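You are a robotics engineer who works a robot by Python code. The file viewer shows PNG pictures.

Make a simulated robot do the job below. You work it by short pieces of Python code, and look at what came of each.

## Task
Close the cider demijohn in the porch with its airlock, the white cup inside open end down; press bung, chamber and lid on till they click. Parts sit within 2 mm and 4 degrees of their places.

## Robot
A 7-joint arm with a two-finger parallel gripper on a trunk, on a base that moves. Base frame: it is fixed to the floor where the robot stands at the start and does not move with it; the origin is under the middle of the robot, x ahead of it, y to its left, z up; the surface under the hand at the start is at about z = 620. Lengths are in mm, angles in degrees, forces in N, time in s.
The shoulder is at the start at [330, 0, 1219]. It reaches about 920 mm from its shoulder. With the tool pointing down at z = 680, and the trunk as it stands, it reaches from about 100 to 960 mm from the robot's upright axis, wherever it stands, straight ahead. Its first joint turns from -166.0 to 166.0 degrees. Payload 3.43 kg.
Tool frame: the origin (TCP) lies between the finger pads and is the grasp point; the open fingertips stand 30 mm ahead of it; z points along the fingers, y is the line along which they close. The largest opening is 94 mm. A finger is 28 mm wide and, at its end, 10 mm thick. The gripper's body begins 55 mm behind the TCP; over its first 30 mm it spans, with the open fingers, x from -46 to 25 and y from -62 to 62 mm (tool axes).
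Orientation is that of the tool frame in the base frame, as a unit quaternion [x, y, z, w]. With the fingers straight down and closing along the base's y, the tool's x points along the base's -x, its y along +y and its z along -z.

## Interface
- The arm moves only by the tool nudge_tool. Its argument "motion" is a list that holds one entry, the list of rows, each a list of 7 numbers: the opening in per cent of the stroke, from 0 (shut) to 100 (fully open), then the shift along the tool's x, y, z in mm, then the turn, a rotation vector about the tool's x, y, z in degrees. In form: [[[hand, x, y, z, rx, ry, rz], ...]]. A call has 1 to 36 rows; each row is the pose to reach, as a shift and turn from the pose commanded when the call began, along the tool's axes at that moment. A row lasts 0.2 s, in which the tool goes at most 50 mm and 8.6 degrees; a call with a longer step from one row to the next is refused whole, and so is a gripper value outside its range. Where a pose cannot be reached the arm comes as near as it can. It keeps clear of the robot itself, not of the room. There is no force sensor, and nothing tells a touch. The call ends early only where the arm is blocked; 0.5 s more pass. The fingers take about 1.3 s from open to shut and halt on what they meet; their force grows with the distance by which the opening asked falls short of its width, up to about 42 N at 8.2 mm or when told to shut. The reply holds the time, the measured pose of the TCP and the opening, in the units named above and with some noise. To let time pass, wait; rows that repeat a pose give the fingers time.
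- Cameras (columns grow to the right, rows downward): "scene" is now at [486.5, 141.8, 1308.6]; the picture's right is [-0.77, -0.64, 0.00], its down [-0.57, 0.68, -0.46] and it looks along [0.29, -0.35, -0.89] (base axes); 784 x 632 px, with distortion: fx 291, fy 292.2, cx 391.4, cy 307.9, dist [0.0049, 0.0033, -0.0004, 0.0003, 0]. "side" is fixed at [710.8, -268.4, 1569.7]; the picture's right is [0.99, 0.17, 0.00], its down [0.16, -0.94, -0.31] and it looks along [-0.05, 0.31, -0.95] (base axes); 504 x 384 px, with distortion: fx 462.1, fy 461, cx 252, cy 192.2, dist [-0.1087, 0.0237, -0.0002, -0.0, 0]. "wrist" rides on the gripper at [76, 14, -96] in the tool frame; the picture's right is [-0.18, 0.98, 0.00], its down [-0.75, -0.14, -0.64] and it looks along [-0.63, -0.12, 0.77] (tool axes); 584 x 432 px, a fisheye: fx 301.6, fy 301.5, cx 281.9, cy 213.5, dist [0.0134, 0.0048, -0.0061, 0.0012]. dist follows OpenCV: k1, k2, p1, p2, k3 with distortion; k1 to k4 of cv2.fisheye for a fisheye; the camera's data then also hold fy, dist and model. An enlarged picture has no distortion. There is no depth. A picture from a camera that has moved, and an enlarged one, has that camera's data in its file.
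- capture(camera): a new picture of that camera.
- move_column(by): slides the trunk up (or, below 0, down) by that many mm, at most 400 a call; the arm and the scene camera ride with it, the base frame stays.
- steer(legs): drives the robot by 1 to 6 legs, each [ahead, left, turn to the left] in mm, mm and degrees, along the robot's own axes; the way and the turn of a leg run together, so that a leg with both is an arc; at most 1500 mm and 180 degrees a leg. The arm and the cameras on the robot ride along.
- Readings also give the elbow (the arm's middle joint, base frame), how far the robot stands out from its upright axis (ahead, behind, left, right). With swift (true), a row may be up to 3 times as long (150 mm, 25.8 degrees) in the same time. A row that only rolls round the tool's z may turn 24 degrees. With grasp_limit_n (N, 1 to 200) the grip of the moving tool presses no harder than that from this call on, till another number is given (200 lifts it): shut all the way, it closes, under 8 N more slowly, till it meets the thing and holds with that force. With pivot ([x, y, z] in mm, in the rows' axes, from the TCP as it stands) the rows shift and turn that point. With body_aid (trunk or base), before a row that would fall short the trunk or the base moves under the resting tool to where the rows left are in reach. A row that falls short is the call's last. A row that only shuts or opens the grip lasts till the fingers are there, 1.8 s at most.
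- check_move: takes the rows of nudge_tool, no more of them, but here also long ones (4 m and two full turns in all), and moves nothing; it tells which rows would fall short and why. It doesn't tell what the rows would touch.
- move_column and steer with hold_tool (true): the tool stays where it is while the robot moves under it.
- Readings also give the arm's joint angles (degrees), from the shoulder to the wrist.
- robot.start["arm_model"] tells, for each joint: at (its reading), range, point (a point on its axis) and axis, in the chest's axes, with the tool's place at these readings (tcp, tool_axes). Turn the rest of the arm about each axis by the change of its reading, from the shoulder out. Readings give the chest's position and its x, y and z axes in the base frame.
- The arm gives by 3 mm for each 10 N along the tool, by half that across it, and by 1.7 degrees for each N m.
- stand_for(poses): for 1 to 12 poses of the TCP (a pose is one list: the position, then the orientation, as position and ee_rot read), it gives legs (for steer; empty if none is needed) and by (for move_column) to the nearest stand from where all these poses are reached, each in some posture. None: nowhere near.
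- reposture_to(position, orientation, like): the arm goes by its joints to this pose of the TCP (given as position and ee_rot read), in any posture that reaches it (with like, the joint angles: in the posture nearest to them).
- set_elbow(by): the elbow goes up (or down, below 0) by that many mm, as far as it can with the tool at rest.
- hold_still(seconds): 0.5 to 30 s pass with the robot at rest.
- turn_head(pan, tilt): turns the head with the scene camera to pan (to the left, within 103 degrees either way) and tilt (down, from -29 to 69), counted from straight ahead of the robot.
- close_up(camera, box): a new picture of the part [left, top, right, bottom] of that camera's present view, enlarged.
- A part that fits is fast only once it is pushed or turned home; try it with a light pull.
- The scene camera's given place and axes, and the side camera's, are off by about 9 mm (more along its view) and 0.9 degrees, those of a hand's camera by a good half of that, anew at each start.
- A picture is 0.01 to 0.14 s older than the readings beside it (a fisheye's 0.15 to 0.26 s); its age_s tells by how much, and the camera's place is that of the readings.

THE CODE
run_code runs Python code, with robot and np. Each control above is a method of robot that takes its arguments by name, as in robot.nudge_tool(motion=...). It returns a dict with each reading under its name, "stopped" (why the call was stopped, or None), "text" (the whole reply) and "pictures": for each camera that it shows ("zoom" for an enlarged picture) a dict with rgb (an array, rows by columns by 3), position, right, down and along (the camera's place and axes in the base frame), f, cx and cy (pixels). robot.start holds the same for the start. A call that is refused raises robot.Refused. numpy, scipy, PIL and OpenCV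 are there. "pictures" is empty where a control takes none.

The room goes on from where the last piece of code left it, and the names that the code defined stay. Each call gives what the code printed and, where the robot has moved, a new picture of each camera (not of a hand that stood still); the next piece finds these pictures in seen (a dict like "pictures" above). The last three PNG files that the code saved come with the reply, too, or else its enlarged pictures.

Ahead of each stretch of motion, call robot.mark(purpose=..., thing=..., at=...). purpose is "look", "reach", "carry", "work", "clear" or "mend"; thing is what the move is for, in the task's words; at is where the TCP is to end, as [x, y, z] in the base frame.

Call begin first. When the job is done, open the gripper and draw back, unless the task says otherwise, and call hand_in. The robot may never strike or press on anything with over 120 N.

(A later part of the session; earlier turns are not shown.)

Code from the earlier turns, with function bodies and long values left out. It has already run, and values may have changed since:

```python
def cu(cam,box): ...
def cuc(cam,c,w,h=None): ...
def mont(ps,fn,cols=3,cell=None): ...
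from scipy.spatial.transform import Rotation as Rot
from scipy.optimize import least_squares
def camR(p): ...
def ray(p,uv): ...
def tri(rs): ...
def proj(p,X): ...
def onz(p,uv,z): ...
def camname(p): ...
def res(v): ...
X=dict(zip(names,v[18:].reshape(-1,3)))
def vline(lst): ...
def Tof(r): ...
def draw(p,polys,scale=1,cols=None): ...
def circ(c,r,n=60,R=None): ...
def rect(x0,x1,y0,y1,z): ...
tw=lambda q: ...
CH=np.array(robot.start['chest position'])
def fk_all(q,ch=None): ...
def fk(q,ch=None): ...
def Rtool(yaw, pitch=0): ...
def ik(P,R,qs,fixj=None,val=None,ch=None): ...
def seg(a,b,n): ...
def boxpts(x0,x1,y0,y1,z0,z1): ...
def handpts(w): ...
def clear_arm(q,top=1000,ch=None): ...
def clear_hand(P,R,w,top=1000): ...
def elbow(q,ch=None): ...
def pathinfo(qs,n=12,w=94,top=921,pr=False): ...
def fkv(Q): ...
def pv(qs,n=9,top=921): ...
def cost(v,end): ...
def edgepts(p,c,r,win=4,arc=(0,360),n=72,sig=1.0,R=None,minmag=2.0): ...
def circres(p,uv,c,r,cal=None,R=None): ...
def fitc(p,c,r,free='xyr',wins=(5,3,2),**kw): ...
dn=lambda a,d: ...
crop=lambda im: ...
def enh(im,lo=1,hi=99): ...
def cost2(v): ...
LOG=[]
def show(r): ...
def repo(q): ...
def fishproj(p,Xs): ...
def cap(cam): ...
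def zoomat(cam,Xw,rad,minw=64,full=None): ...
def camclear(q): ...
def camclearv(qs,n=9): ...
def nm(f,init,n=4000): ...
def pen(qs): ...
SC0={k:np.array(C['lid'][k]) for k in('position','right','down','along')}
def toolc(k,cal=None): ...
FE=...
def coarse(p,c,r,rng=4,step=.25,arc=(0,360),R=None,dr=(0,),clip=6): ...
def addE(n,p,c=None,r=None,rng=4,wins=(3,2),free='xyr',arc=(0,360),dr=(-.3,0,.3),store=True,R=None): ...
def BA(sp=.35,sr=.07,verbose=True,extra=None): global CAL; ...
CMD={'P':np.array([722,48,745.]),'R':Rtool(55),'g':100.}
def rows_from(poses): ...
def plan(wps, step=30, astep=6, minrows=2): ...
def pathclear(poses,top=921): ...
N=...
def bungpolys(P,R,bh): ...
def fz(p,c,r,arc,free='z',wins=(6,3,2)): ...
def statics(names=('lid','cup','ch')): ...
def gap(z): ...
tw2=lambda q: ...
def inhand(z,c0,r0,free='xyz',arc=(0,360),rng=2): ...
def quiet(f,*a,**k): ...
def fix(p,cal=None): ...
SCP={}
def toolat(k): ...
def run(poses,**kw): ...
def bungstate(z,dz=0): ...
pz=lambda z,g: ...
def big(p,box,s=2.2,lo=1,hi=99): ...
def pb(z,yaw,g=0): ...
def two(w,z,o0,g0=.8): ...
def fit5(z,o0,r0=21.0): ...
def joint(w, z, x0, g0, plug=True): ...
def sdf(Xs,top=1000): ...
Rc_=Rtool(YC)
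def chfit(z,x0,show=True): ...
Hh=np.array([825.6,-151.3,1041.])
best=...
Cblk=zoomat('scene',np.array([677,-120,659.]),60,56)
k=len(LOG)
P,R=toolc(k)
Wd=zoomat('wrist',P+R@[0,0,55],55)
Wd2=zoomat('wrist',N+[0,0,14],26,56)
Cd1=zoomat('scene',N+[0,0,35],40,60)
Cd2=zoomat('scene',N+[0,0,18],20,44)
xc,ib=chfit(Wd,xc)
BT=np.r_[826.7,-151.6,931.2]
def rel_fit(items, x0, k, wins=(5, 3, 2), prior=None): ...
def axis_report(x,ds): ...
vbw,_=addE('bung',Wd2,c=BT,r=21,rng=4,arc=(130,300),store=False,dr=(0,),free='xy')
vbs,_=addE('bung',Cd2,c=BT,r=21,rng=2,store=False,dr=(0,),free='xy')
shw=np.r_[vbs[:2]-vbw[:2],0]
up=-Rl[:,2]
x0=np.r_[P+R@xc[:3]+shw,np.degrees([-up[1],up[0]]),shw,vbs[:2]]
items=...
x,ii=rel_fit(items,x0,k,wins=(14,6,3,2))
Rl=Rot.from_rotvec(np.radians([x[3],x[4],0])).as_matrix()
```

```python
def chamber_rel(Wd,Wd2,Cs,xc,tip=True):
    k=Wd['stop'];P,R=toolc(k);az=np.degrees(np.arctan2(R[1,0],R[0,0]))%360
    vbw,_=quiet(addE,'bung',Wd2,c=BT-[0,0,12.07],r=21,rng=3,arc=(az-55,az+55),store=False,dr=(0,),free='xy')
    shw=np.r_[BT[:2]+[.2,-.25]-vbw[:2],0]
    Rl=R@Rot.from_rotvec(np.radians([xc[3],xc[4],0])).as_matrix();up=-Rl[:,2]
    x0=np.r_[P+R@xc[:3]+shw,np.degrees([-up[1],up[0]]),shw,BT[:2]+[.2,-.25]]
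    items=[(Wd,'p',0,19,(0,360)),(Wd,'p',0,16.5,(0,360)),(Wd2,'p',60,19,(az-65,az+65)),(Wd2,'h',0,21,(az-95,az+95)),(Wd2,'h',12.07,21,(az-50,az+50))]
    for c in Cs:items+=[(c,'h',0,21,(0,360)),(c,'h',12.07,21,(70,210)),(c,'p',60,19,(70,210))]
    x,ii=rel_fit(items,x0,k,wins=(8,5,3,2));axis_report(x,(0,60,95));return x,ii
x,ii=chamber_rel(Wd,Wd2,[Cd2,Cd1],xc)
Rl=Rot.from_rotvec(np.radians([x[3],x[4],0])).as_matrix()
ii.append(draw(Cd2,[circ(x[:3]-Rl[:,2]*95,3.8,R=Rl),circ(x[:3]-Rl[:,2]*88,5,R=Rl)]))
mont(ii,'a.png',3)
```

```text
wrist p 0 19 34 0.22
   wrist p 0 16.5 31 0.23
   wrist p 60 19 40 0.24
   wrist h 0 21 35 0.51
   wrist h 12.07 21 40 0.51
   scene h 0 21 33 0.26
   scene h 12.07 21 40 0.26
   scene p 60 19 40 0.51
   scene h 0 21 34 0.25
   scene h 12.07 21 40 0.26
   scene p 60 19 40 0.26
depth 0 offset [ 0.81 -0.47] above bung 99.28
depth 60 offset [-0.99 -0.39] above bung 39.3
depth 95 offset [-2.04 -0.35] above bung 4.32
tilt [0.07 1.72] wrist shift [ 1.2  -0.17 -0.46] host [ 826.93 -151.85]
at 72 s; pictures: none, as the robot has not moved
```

View /workdir/runs/start0/a.png

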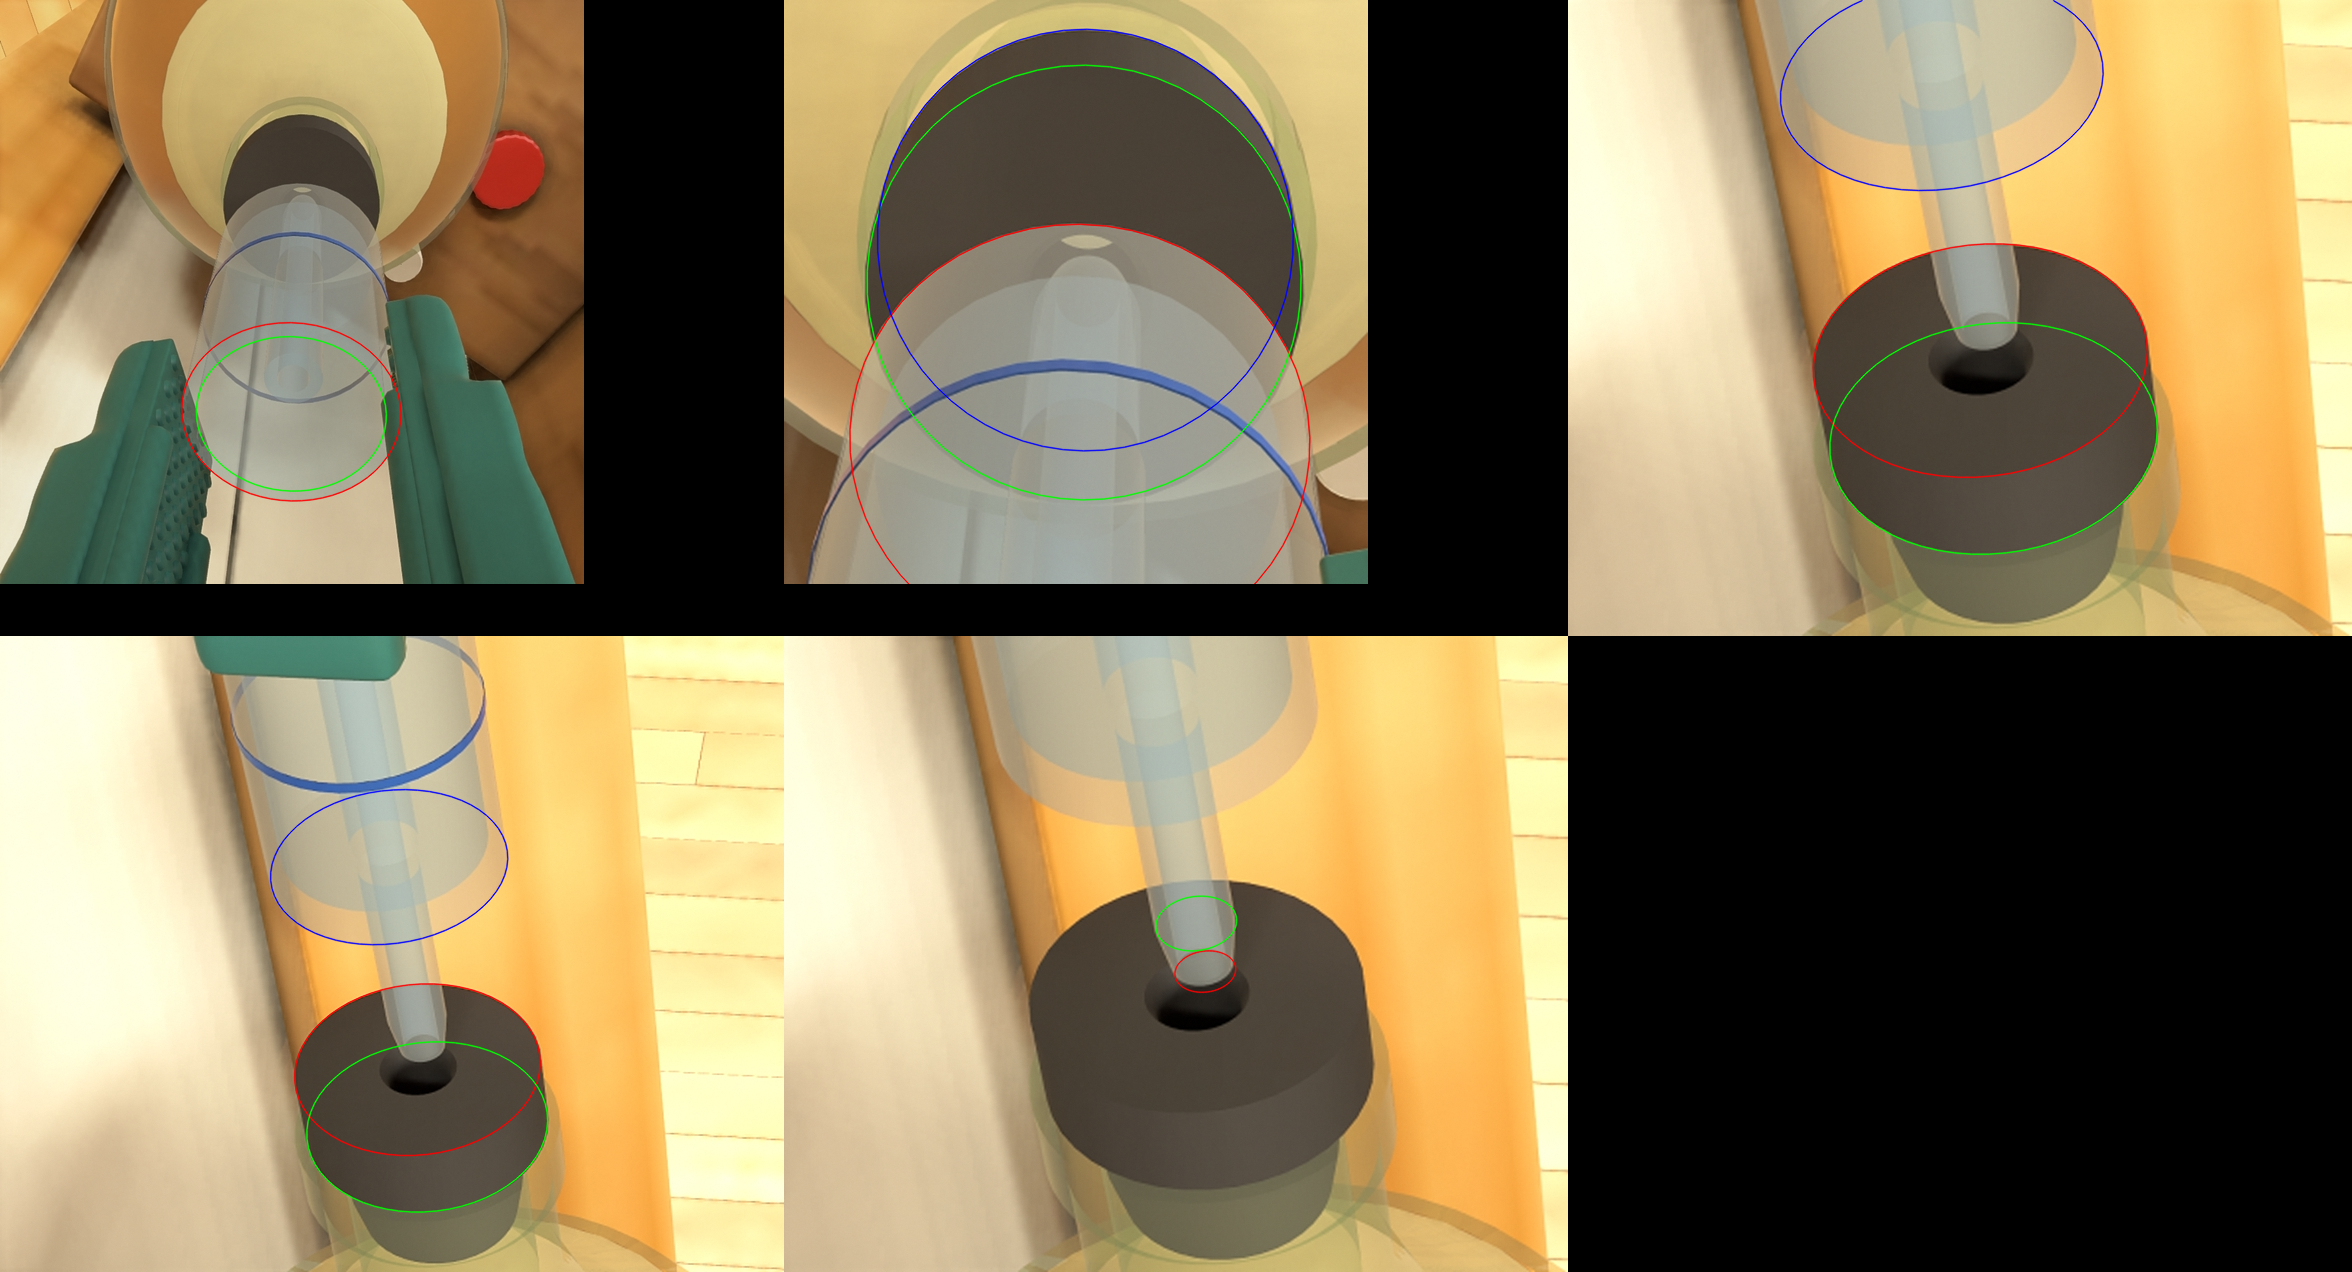

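```python
robot.mark(purpose='carry',thing='chamber',at=[824.2,-150.8,1011])
def correct(x,depth_ref=0):
    Rl=Rot.from_rotvec(np.radians([x[3],x[4],0])).as_matrix();P,R=toolc(len(LOG));T=P+x[5:8]
    Tn=np.r_[x[8:10],x[2]]+Rl.T@(T-x[:3]);return CMD['P']+(Tn-T),Rl.T@CMD['R']
A,Rk=correct(x);print(A)
r=run([pz(1050.3,0),pz(1049,0),pz(1045,0),pz(1040,0),pz(1034,0),pz(1030,0),pz(1028,0)])
def lookch():
    global Wd,Wd2,Cd1,xc
    k=len(LOG);P,R=toolc(k);Wd=zoomat('wrist',P+R@[0,0,55],55);Wd2=zoomat('wrist',N+[0,0,14],30,56);Cd1=zoomat('scene',N+[0,0,20],28,50)
    xc,ib=chfit(Wd,xc);return chamber_rel(Wd,Wd2,[Cd1],xc)
x,ii=lookch();mont(ii,'a.png',3)
```

```text
[ 824.19 -150.81 1050.47]
{'stopped': None, 'time_s': 73.4, 'position': [825.3, -151.8, 1027.8], 'ee_rot': [-0.302, 0.953, -0.005, 0.013], 'width': 35.6, 'joint angles': [64.8, 86.6, -84.1, 112.0, 87.8, -95.8, 11.6], 'elbow': [521.7, -317.5, 1196.3], 'chest position': [331.1, 1.0, 1212.3]}
cmd [ 824.19 -150.81 1028.  ] fk-cmd [ 0.19 -0.32  0.28] [-0.07  0.16  0.24] arm clear [188. 109. 127.] scenecam [ 486.6  141.6 1301.9] pitch -0.0002
chamber in hand xyz, tilt [-0.37 -0.19 19.8  -1.13  1.57] 0.12 [89, 41, 40]
   wrist p 0 19 37 0.14
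   wrist p 0 16.5 27 0.16
   wrist p 60 19 39 0.24
   wrist h 0 21 35 1.0
   wrist h 12.07 21 40 0.25
   scene h 0 21 34 0.25
   scene h 12.07 21 40 0.24
   scene p 60 19 40 0.77
depth 0 offset [ 0.49 -0.02] above bung 76.35
depth 60 offset [ 0.15 -0.1 ] above bung 16.35
depth 95 offset [-0.05 -0.14] above bung -18.65
tilt [-0.07  0.32] wrist shift [ 1.88 -0.87 -0.9 ] host [ 826.77 -151.97]
at 73 s; pictures: scene, wrist, side
```

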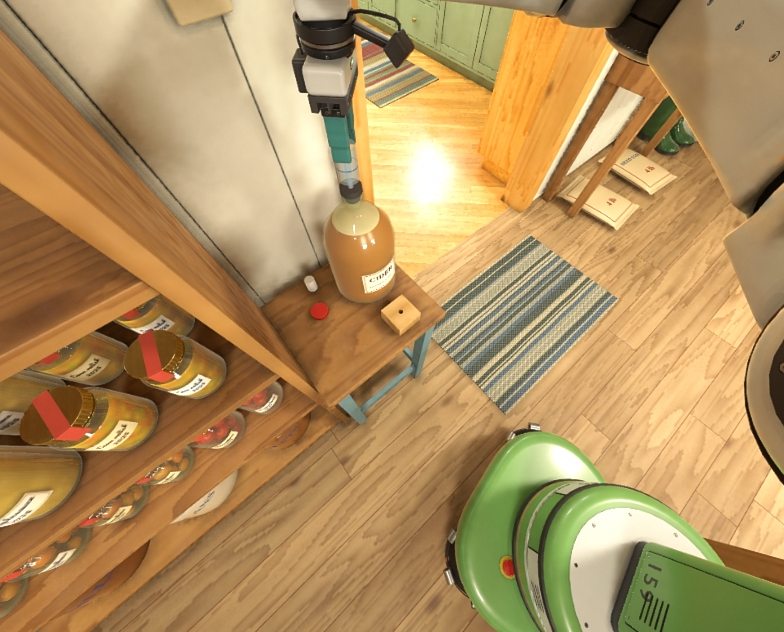

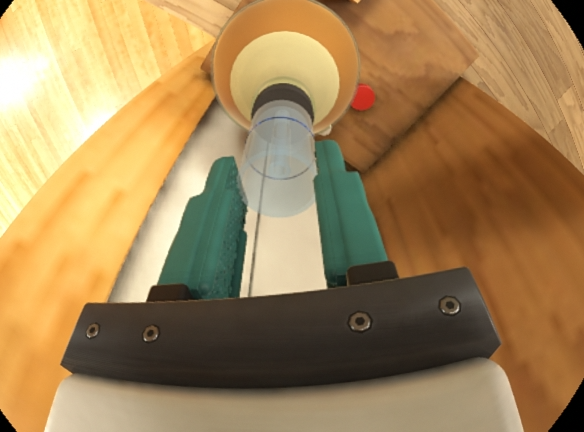

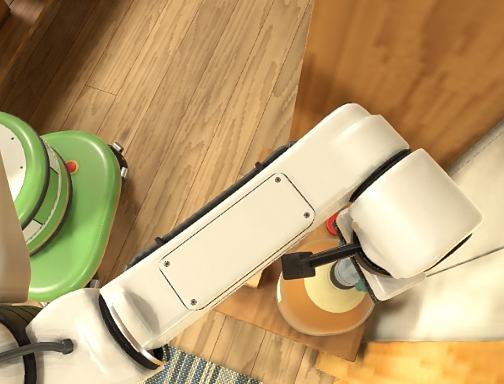

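```python
robot.mark(purpose='work',thing='chamber',at=[824.2,-150.8,1011.6])
r=run([pz(z,0) for z in (1025,1021,1017,1013.5,1011)])
lag=toolc(len(LOG))[0][2]-1011;print('lag',lag)
r=run([pz(z,0) for z in (1008,1005,1002.5,1000.5,1000.5)])
x,ii=lookch();mont(ii,'a.png',3)
```

```text
{'stopped': None, 'time_s': 74.7, 'position': [823.1, -151.5, 1012.9], 'ee_rot': [-0.303, 0.953, -0.007, 0.014], 'width': 35.6, 'joint angles': [65.0, 85.2, -85.5, 112.4, 85.8, -95.0, 11.7], 'elbow': [519.4, -319.6, 1183.7], 'chest position': [331.0, 1.0, 1212.5]}
cmd [ 824.19 -150.81 1011.  ] fk-cmd [-0.47  0.14  2.23] [-0.18 -0.03  0.23] arm clear [188. 110. 112.] scenecam [ 486.5  141.6 1302. ] pitch -0.0001
lag 2.234544158065546
{'stopped': None, 'time_s': 75.8, 'position': [824.3, -150.6, 1011.5], 'ee_rot': [-0.302, 0.953, -0.006, 0.016], 'width': 35.6, 'joint angles': [65.1, 85.6, -85.8, 112.2, 86.1, -94.2, 11.5], 'elbow': [520.0, -319.1, 1182.7], 'chest position': [329.1, 0.9, 1209.8]}
cmd [ 824.19 -150.81 1000.5 ] fk-cmd [-0.03 -0.3  12.07] [ 0.1  -0.27  0.22] arm clear [189. 110. 112.] scenecam [ 485.6  141.9 1301. ] pitch 0.0005
chamber in hand xyz, tilt [-0.4  -0.22 19.86 -1.11  1.49] 0.19 [84, 45, 40]
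   wrist p 0 19 34 0.25
   wrist p 0 16.5 26 0.13
   wrist p 60 19 40 0.24
   wrist h 0 21 38 0.25
   wrist h 12.07 21 40 0.25
   scene h 0 21 33 0.49
   scene h 12.07 21 40 0.13
   scene p 60 19 40 0.01
depth 0 offset [-0.19 -0.2 ] above bung 60.02
depth 60 offset [-0.01 -0.01] above bung 0.02
depth 95 offset [0.1  0.09] above bung -34.98
tilt [ 0.17 -0.18] wrist shift [ 1.27 -0.96 -1.47] host [ 826.79 -151.79]
at 76 s; pictures: scene, wrist, side
```

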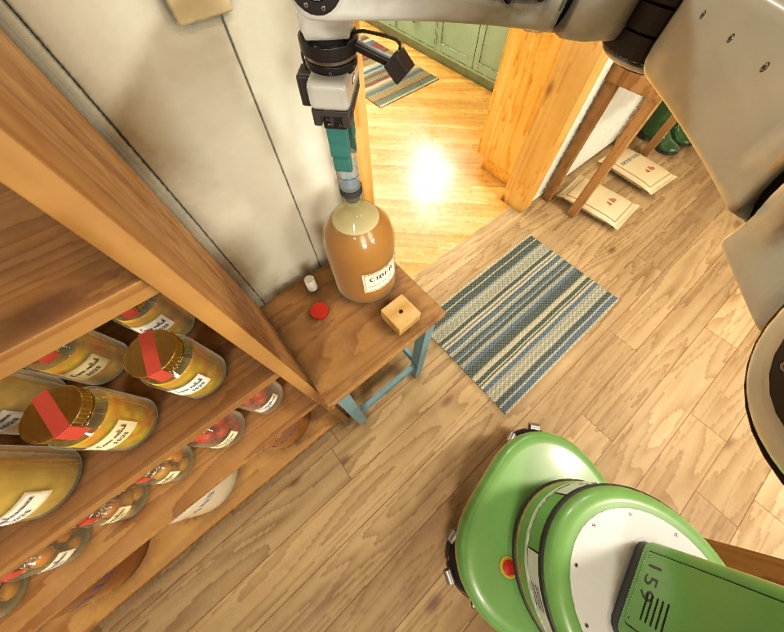

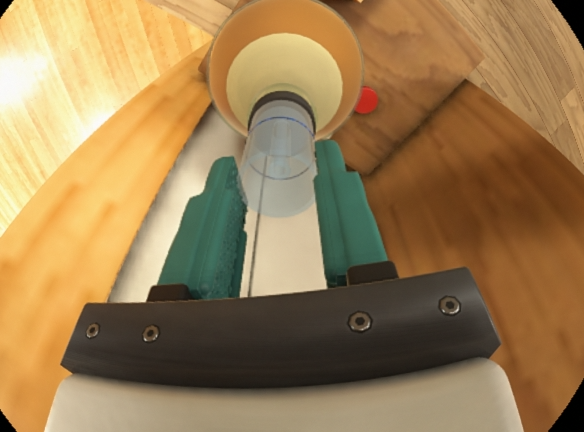

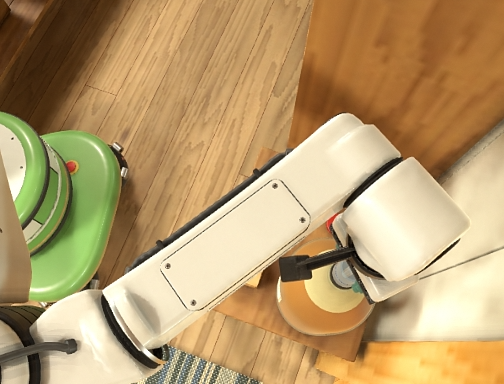

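```python
r=run([pz(z,0) for z in (1004,1009,1012.5,1014.3,1014.3)])
x,ii=lookch();mont(ii,'a.png',3)
```

```text
{'stopped': None, 'time_s': 76.9, 'position': [824.5, -150.4, 1011.5], 'ee_rot': [-0.303, 0.953, -0.005, 0.014], 'width': 35.6, 'joint angles': [65.1, 85.6, -85.7, 112.3, 86.2, -94.5, 11.7], 'elbow': [520.0, -319.1, 1182.7], 'chest position': [331.0, -0.7, 1210.5]}
cmd [ 824.19 -150.81 1014.3 ] fk-cmd [-0.03 -0.39 -2.54] [ 0.01 -0.04  0.09] arm clear [189. 110. 112.] scenecam [ 486.8  141.4 1300.1] pitch -0.0004
chamber in hand xyz, tilt [-0.36 -0.2  19.79 -1.1   1.48] 0.13 [85, 43, 40]
   wrist p 0 19 34 0.26
   wrist p 0 16.5 28 0.13
   wrist p 60 19 40 0.24
   wrist h 0 21 36 0.26
   wrist h 12.07 21 40 0.23
   scene h 0 21 36 0.49
   scene h 12.07 21 40 0.01
   scene p 60 19 40 0.01
depth 0 offset [ 0.02 -0.03] above bung 60.04
depth 60 offset [-0.01 -0.01] above bung 0.04
depth 95 offset [-0.03  0.01] above bung -34.96
tilt [0.03 0.03] wrist shift [ 1.54 -0.6  -0.65] host [ 826.77 -151.7 ]
at 77 s; pictures: scene, wrist, side
```

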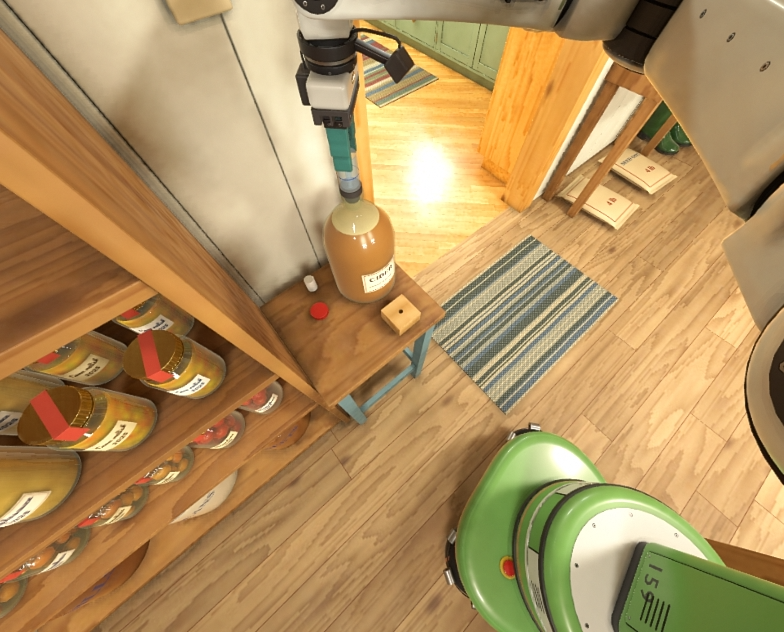

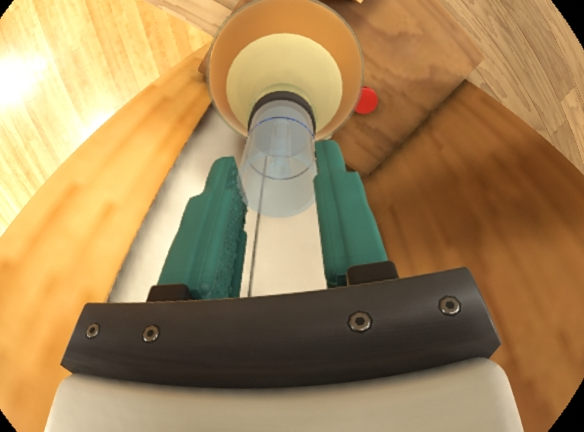

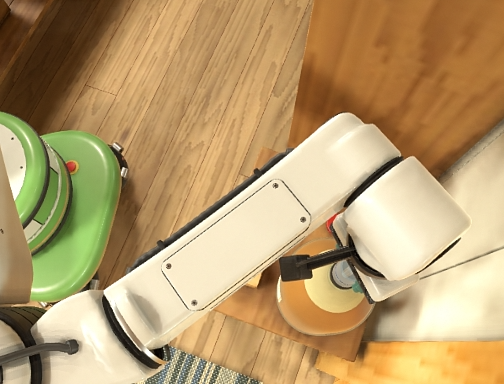

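```python
cup=FE['cup'][:3].copy();lid=FE['lid'][:3].copy()
for y in(-40,-30,-20,-10,0,10):print(y,clear_hand(cup+[0,0,24.7],Rtool(y),42,992).round(),clear_hand(lid+[0,0,23],Rtool(y),62,992).round())
def simarm(ps,top=992,dj3=0):
    q=np.array(LOG[-1]['joint angles']);ch=CH+[0,0,SCP[len(LOG)][2]-SC0['position'][2]];out=[]
    for i,(P,R,g) in enumerate(ps):
        q,e=ik(P,R,q,ch=ch)
        qq=ik(P,R,q,2,q[2]+dj3,ch=ch)[0] if dj3 else q
        out.append(np.r_[P,qq[[1,2,5]],clear_arm(qq,top,ch),clear_hand(P,R,g*.94,top),camclear(qq),e])
    return np.array(out).round()
YU=-20;Ru_=Rtool(YU)
Hu=np.array([cup[0]-1.5,cup[1]+.5,735.])
old=dict(CMD);CMD.update(P=np.r_[A[:2],1012.],g=54)
psu=plan([(np.array([826,-148,1032.]),Rtool(33),54),(np.array([862,-75,1025.]),Rtool(12),50),(np.array([903,-28,920.]),Rtool(-14),46),(np.array([917,-33,810.]),Ru_,46),(Hu,Ru_,46)],step=34);CMD.update(old)
print(simarm(psu));print(simarm(psu,dj3=-25)[:,6:9].min(0),simarm(psu,dj3=25)[:,6:9].min(0))
print(robot.check_move(motion=[rows_from(psu)])['text'])
```

```text
-40 [60. 21. 17.] [34. 98. 17.]
-30 [74. 22. 15.] [48. 99. 18.]
-20 [91. 24. 11.] [ 65. 101.  21.]
-10 [98. 28. 11.] [ 72. 105.  23.]
0 [95. 24. 13.] [ 69. 101.  21.]
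10 [93. 22.  4.] [67. 99. 18.]
[[ 826. -149. 1031.   87.  -84.  -97.  185.  102.  130.  220.   98.    9.   92.    0.]
 [ 832. -136. 1032.   87.  -84.  -97.  173.   97.  131.  206.   94.   10.   90.    0.]
 [ 842. -114. 1030.   87.  -84.  -96.  150.   91.  130.  181.   87.    8.   89.    0.]
 [ 854.  -89. 1027.   87.  -84.  -96.  126.   84.  132.  155.   80.   11.   90.    0.]
 [ 864.  -72. 1024.   87.  -85.  -96.  108.   77.  135.  136.   73.   27.   91.    0.]
 [ 874.  -57. 1010.   86.  -86.  -95.   93.   69.  130.  121.   67.   44.   93.    0.]
 [ 884.  -44.  987.   84.  -88.  -93.   78.   62.  119.  108.   61.   60.   96.    0.]
 [ 894.  -34.  958.   82.  -90.  -92.   66.   54.  106.   98.   56.   62.   98.    0.]
 [ 901.  -28.  928.   80.  -91.  -90.   58.   48.   95.   91.   49.   67.   99.    0.]
 [ 907.  -28.  899.   77.  -93.  -87.   56.   42.   80.   89.   42.   52.  100.    0.]
 [ 911.  -30.  867.   75.  -95.  -85.   55.   38.   57.   87.   37.   38.  100.    0.]
 [ 915.  -32.  833.   72.  -97.  -82.   54.   34.   36.   86.   32.   29.  101.    0.]
 [ 918.  -34.  800.   70.  -98.  -79.   54.   31.   20.   87.   29.   29.  101.    0.]
 [ 919.  -36.  768.   68. -100.  -76.   54.   29.   12.   88.   27.   18.  102.    0.]
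 [ 920.  -37.  746.   66. -100.  -74.   54.   28.   12.   90.   26.   12.  102.    0.]
 [ 921.  -38.  735.   65. -101.  -73.   54.   27.   13.   91.   26.   11.  103.    0.]]
[56. 27. 18.] [45. 27. 33.]
every row is in reach
at 77 s; pictures: scene, wrist, side
```

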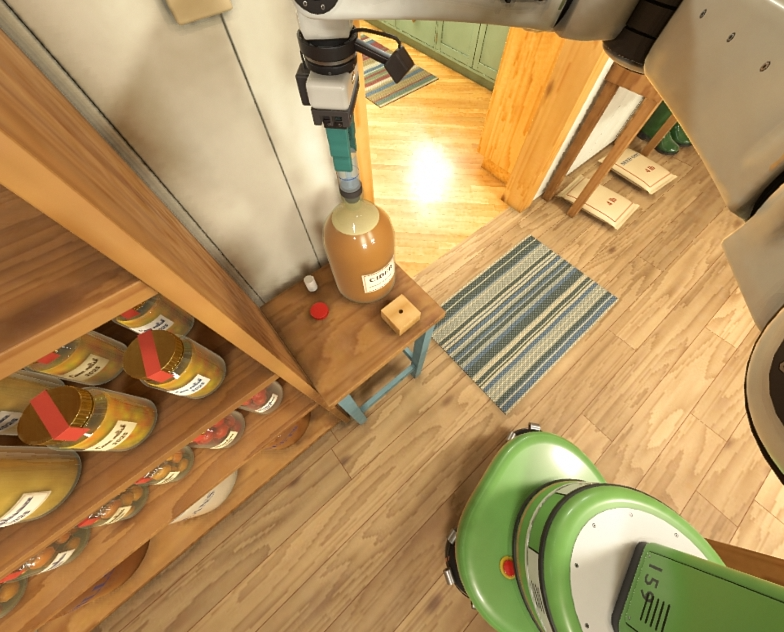

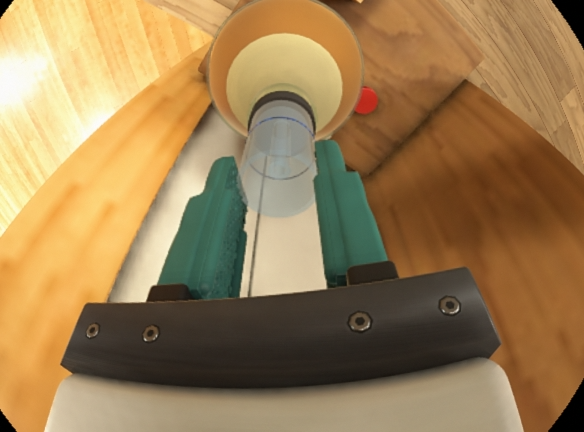

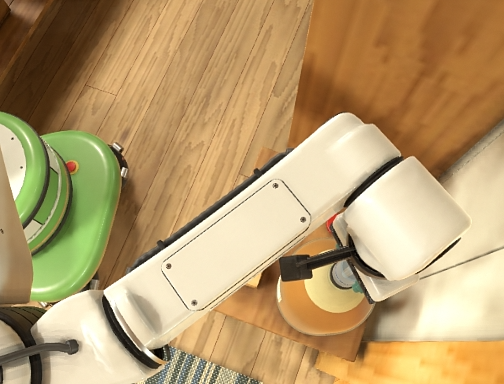

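```python
YU=-30;Ru_=Rtool(YU)
robot.mark(purpose='clear',thing='chamber',at=[825,-150.5,1036])
r=run([pz(1011.8,0),pz(1011.8,55)])
robot.mark(purpose='reach',thing='white cup',at=[922,-38.4,685])
Hu=np.array([cup[0]-1.2,cup[1]+1.0,732.])
psu=[(np.array([824.8,-150.8,1022.]),Rk,55)]
old=dict(CMD);CMD.update(P=psu[0][0])
psu+=plan([(np.array([828,-145,1038.]),Rtool(31),54),(np.array([862,-75,1030.]),Rtool(8),50),(np.array([903,-26,920.]),Rtool(-21),46),(np.array([917,-31,810.]),Ru_,46),(Hu,Ru_,46)],step=34);CMD.update(old)
sa=simarm(psu);print(sa[:,6:].min(0),sa[:4]);t=robot.check_move(motion=[rows_from(psu)])['text'];print(t)
if t.startswith('every'):
    r=run(psu);print(clear_arm(np.array(r['joint angles']),992))
    k=len(LOG);P,R=toolc(k);Wu=zoomat('wrist',cup-[0,0,12],32,56);o=inhand(Wu,(cup-P)@R,12.03,rng=3);print(P+R@o)
    Sch=zoomat('side',N+[0,0,60],40,64)
    mont([draw(Wu,[circ(P+R@o,12.03),circ(dn(P+R@o,40),13)])]+([Sch] if Sch else []),'a.png',2)
```

```text
{'stopped': None, 'time_s': 77.8, 'position': [823.9, -150.2, 1011.5], 'ee_rot': [-0.303, 0.953, -0.005, 0.014], 'width': 51.9, 'joint angles': [65.1, 85.5, -85.7, 112.4, 86.2, -94.6, 11.7], 'elbow': [520.0, -319.1, 1182.7], 'chest position': [330.8, -0.5, 1210.8]}
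cmd [ 824.19 -150.81 1011.8 ] fk-cmd [-0.91  0.26 -0.09] [0.02 0.05 0.2 ] arm clear [188. 110. 112.] scenecam [ 486.5  141.6 1300.5] pitch -0.0002
[52. 27. 12. 68. 23. -0. 89.  0.] [[ 825. -151. 1022.   86.  -85.  -95.  188.  108.  121.  223.  100.   -0.   95.    0.]
 [ 827. -147. 1035.   88.  -83.  -97.  183.  101.  134.  218.   98.   13.   91.    0.]
 [ 833. -135. 1038.   88.  -83.  -97.  171.   96.  137.  204.   93.   16.   89.    0.]
 [ 841. -116. 1036.   88.  -84.  -97.  153.   91.  136.  184.   87.   14.   89.    0.]]
every row is in reach
{'stopped': None, 'time_s': 81.9, 'position': [920.7, -37.3, 733.0], 'ee_rot': [0.257, 0.966, -0.002, -0.002], 'width': 44.2, 'joint angles': [35.8, 64.8, -100.4, 70.8, 68.6, -73.0, 70.5], 'elbow': [619.4, -162.6, 1046.6], 'chest position': [330.9, 0.6, 1211.8]}
cmd [920.84 -37.44 732.  ] fk-cmd [ 0.77 -1.48  1.1 ] [-0.07  0.06  0.1 ] arm clear [54. 27. 13.] scenecam [ 486.6  141.6 1301.9] pitch -0.0002
[54.28 27.31 13.41]
in hand [-0.03 -0.07 71.47] 12.03 (55, 63, 0.55)
[921.52 -39.07 661.63]
at 82 s; pictures: scene, wrist, side, a.png
```

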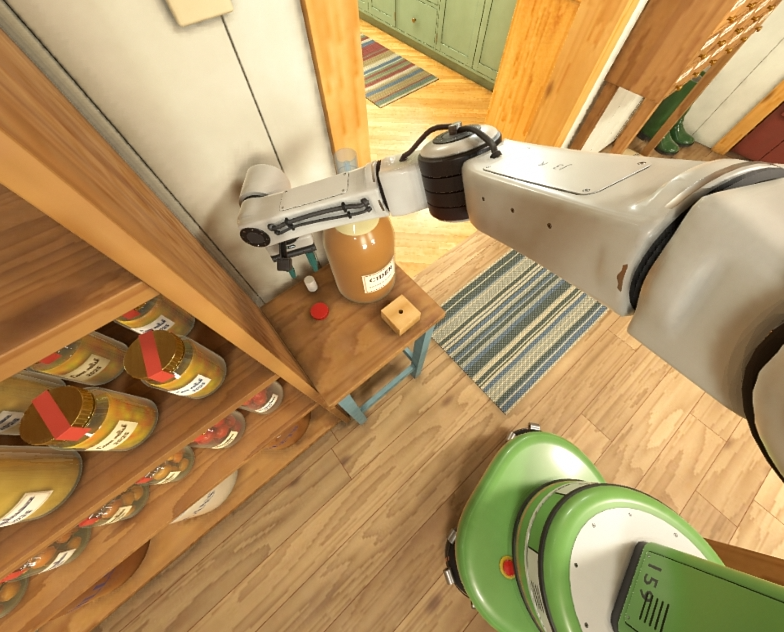

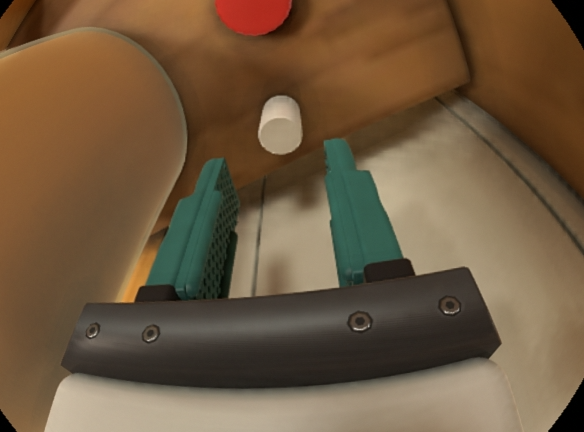

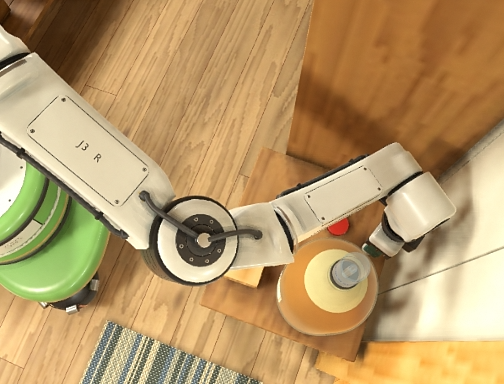

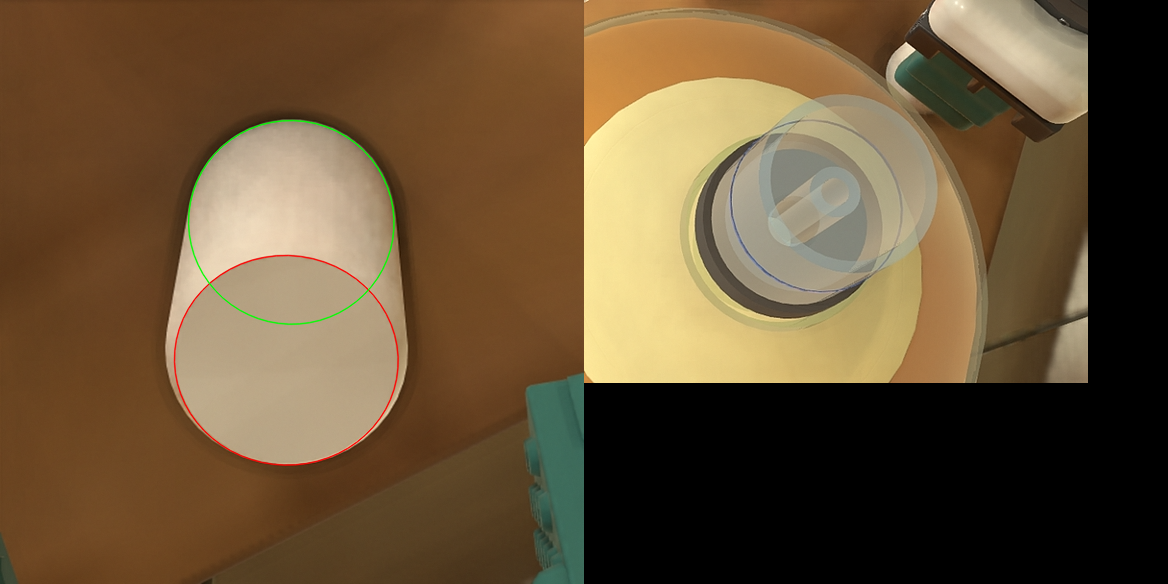

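```python
G=np.r_[(CMD['P']+Ru_@np.array([o[0],o[1]+.12,0]))[:2]+[.2,-.4],CMD['P'][2]-(o[2]-23.7)-.3]
r=run(plan([(G,Ru_,42)],step=16))
k=len(LOG);P,R=toolc(k);Wu2=zoomat('wrist',P+R@[0,0,36],30,56)
def cupfit(z,x0):
    P,R=toolc(z['stop']);x=np.array(x0,float)
    Rl=lambda x:R@Rot.from_rotvec(np.radians([x[3],x[4],0])).as_matrix()
    cs=[(0,12.0,(-70,70),40),(0,12.0,(150,210),24),(40,13.0,(-65,65),40)]
    for w in(7,4,2):
        uvs=[edgepts(z,P+R@x[:3]+Rl(x)[:,2]*d,rr,w,arc=a,R=Rl(x),n=n,minmag=1.2) for d,rr,a,n in cs]
        f=lambda x:np.concatenate([circres(z,uv,P+R@x[:3]+Rl(x)[:,2]*d,rr,R=Rl(x)) for uv,(d,rr,a,n) in zip(uvs,cs) if len(uv)])
        s=least_squares(f,x,loss='cauchy',f_scale=.7);x=s.x
    print('cup in hand xyz, tilt',x,np.median(abs(s.fun)).round(2),[len(u) for u in uvs])
    return x,draw(z,[circ(P+R@x[:3]+Rl(x)[:,2]*d,rr,R=Rl(x)) for d,rr,a,n in cs])
o=inhand(Wu2,np.array([0,0,23.7]),12.03,rng=3);xu,im=cupfit(Wu2,np.r_[o,0,0]);mont([im],'a.png')
```

```text
{'stopped': None, 'time_s': 83.4, 'position': [919.6, -38.5, 683.5], 'ee_rot': [0.258, 0.966, 0.002, 0.0], 'width': 40.4, 'joint angles': [32.2, 61.4, -101.7, 62.1, 68.6, -67.3, 67.1], 'elbow': [620.0, -139.7, 1029.6], 'chest position': [330.9, 0.6, 1211.7]}
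cmd [921.08 -37.81 683.93] fk-cmd [-0.46 -0.41  0.28] [ 0.31 -0.15  0.06] arm clear [52. 29. 22.] scenecam [ 486.6  141.6 1301.7] pitch -0.0002
in hand [-1.44 -0.68 25.88] 12.03 (62, 67, 0.26)
cup in hand xyz, tilt [-1.1  -0.59 25.36  0.26  0.16] 0.24 [40, 24, 40]
at 83 s; pictures: scene, wrist, side, a.png
```

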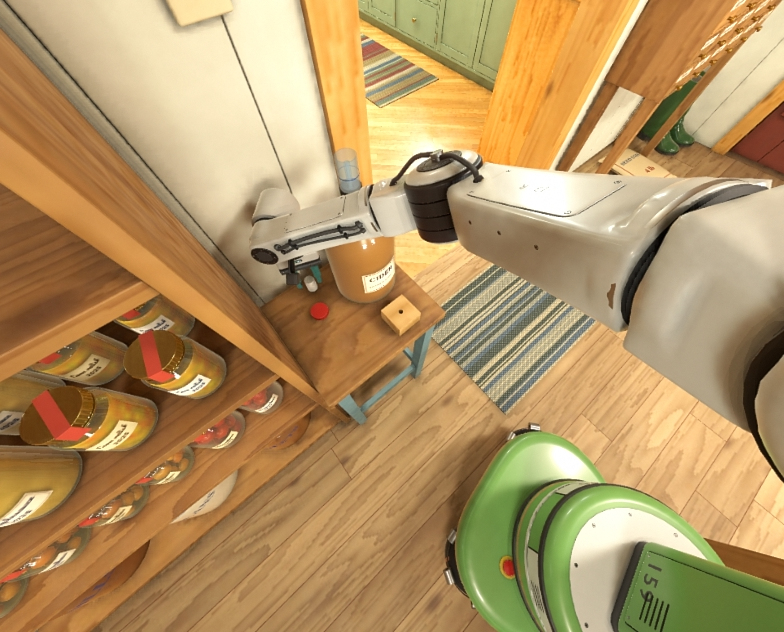

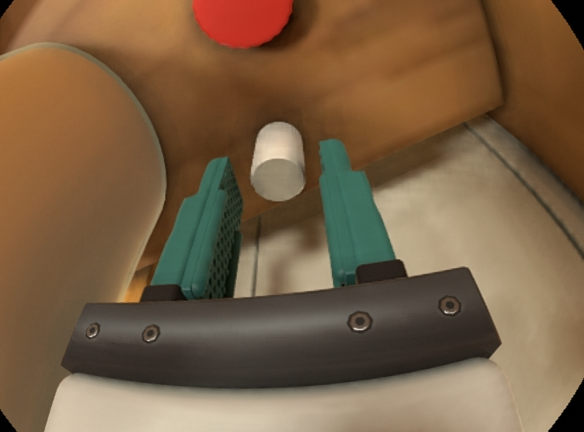

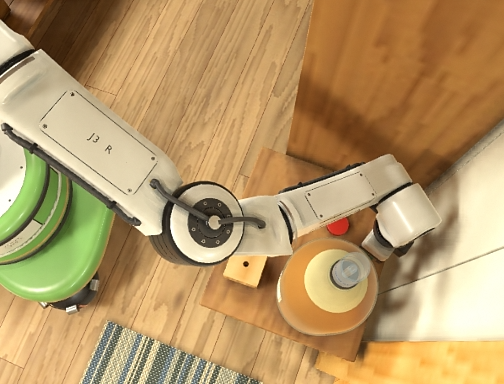

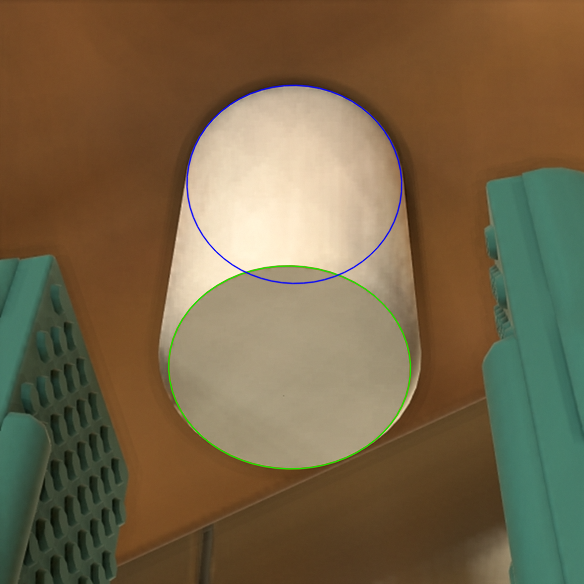

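```python
G=G+Ru_@np.array([-.7,-.4,2.0])
r=run([(G,Ru_,42),(G,Ru_,0)],grasp_limit_n=20)
k=len(LOG);P,R=toolc(k);Wu3=zoomat('wrist',P+R@[0,0,36],30,56)
xu,im=cupfit(Wu3,[-.4,-.15,23.4,0,0]);mont([im],'a.png')
CT=np.r_[BT[:2],BT[2]+60]
Hv=np.array([825.4,-151.2,992+xu[2]+40+9])
first=[(G+[0,0,dz],Ru_,0) for dz in (6,22)]
old=dict(CMD);CMD.update(P=first[-1][0])
psv=plan([(np.array([919,-34,760.]),Ru_,0),(np.array([914,-30,840.]),Ru_,0),(np.array([900,-32,960.]),Ru_,0),(np.array([868,-80,1062.]),Ru_,0),(Hv+[10,18,8],Ru_,0),(Hv,Ru_,0)],step=36);CMD.update(old);psv=first+psv
sa=simarm([(P,R,28) for P,R,g in psv]);print(np.c_[sa,[int(sdf((P-[0,0,64])[None],992)[2][0]) for P,R,g in psv]]);print(robot.check_move(motion=[rows_from(psv)])['text'])
```

```text
{'stopped': None, 'time_s': 85.4, 'position': [920.4, -38.6, 681.5], 'ee_rot': [0.258, 0.966, 0.002, -0.001], 'width': 25.1, 'joint angles': [31.7, 61.2, -101.5, 61.1, 68.8, -67.2, 66.5], 'elbow': [622.7, -137.6, 1028.7], 'chest position': [330.8, 0.6, 1211.7]}
cmd [921.49 -38.51 681.93] fk-cmd [-0.54 -0.01 -0.08] [0.27 0.03 0.13] arm clear [52. 28. 23.] scenecam [ 486.5  141.6 1301.8] pitch -0.0002
cup in hand xyz, tilt [-0.22 -0.04 21.61  0.48  0.17] 0.19 [39, 24, 40]
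[[ 921.  -39.  688.   62. -101.  -68.   51.   26.   22.   74.   23.   14.  101.    0.   64.]
 [ 921.  -39.  704.   63. -101.  -69.   52.   26.   19.   74.   23.   14.  101.    0.   64.]
 [ 921.  -37.  721.   64. -101.  -71.   52.   27.   16.   73.   23.   15.  100.    0.   65.]
 [ 919.  -34.  755.   67. -100.  -75.   52.   29.   13.   71.   25.   19.  100.    0.   66.]
 [ 917.  -32.  789.   69.  -99.  -78.   52.   31.   17.   69.   28.   30.  100.    0.   66.]
 [ 915.  -30.  823.   71.  -97.  -81.   52.   34.   31.   67.   30.   40.  100.    0.   67.]
 [ 913.  -30.  857.   74.  -96.  -84.   54.   36.   51.   68.   33.   45.  100.    0.   65.]
 [ 909.  -30.  891.   76.  -94.  -87.   56.   40.   74.   69.   36.   56.  100.    0.   68.]
 [ 905.  -31.  925.   79.  -91.  -89.   59.   44.   94.   70.   40.   72.  100.    0.   76.]
 [ 900.  -32.  958.   81.  -89.  -92.   62.   48.  110.   72.   44.   72.  100.    0.   91.]
 [ 894.  -38.  993.   84.  -86.  -94.   69.   54.  130.   79.   50.   82.  100.    0.  105.]
 [ 885.  -52. 1029.   87.  -84.  -97.   85.   60.  151.   94.   56.   66.   99.    0.   91.]
 [ 874.  -70. 1055.   89.  -81.  -99.  104.   67.  166.  114.   64.   55.   99.    0.   70.]
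 [ 860.  -92. 1066.   89.  -80. -100.  127.   77.  169.  138.   73.   47.   99.    0.   45.]
 [ 842. -123. 1070.   89.  -79. -100.  159.   90.  169.  171.   86.   48.   98.    0.   16.]
 [ 830. -142. 1068.   89.  -79. -101.  178.   98.  167.  192.   94.   46.   97.    0.   12.]
 [ 825. -151. 1063.   88.  -80. -100.  187.  101.  162.  202.   97.   41.   97.    0.    6.]]
every row is in reach
at 85 s; pictures: scene, wrist, side, a.png
```

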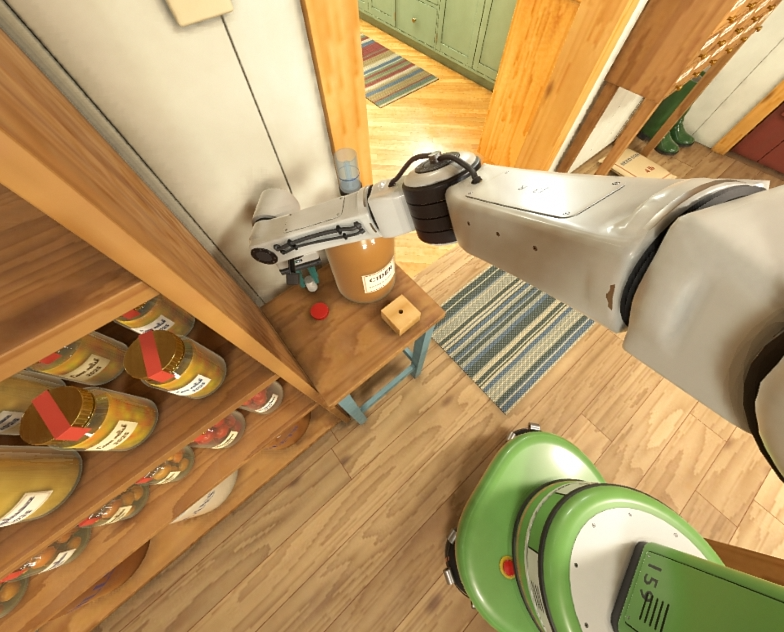

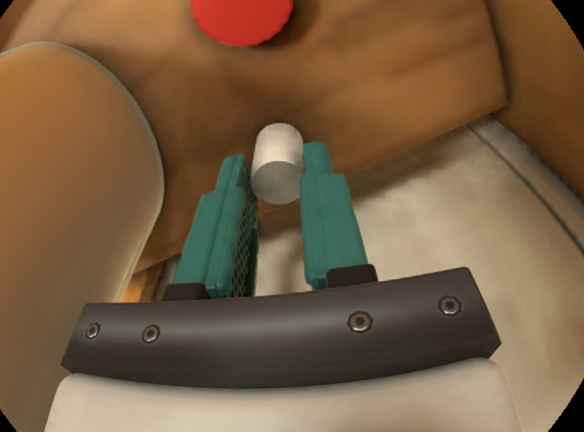

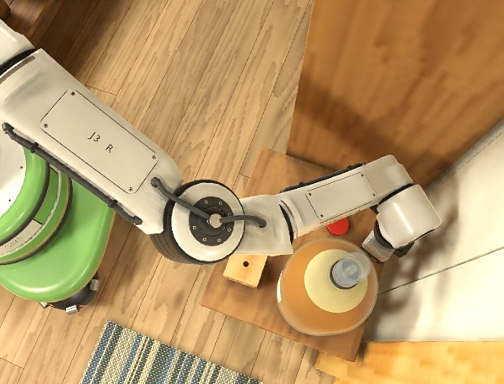

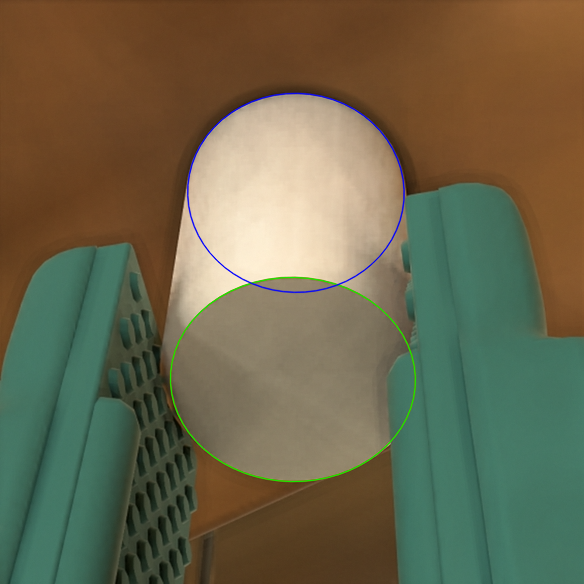

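```python
robot.mark(purpose='carry',thing='white cup',at=[825.4,-151.2,1024])
Hv=np.array([825.4,-151.2,1067.])
old=dict(CMD);CMD.update(P=first[-1][0])
psv=plan([(np.array([919,-34,760.]),Ru_,0),(np.array([914,-30,840.]),Ru_,0),(np.array([900,-32,960.]),Ru_,0),(np.array([868,-80,1068.]),Ru_,0),(Hv+[10,18,9],Ru_,0),(Hv,Ru_,0)],step=36);CMD.update(old);psv=first+psv
t=robot.check_move(motion=[rows_from(psv)])['text'];print(t)
if t.startswith('every'):
    r=run(psv)
    k=len(LOG);P,R=toolc(k);Wu4=zoomat('wrist',P+R@[0,0,50],42,56);Cu=zoomat('scene',CT+[0,0,15],38,60)
    xu,im=cupfit(Wu4,xu)
    pl=[circ(CT,19),circ(CT,16.5),circ(P+R@(xu[:3]+[0,0,40]),13)]
    mont([im,draw(Wu4,pl),draw(Cu,pl)],'a.png',3)
```

```text
every row is in reach
{'stopped': None, 'time_s': 89.5, 'position': [824.9, -152.0, 1066.6], 'ee_rot': [0.257, 0.966, 0.0, -0.001], 'width': 25.1, 'joint angles': [64.0, 91.1, -81.8, 110.0, 93.9, -97.4, 76.3], 'elbow': [526.2, -316.6, 1229.0], 'chest position': [330.0, 1.0, 1214.4]}
cmd [ 825.4 -151.2 1067. ] fk-cmd [-1.2  -0.87 -0.76] [-0.    0.07  0.04] arm clear [188. 103. 162.] scenecam [ 486.5  141.6 1304.3] pitch -0.0002
cup in hand xyz, tilt [-0.3  -0.09 21.77  0.44  0.24] 0.04 [39, 24, 40]
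at 89 s; pictures: scene, wrist, side
```

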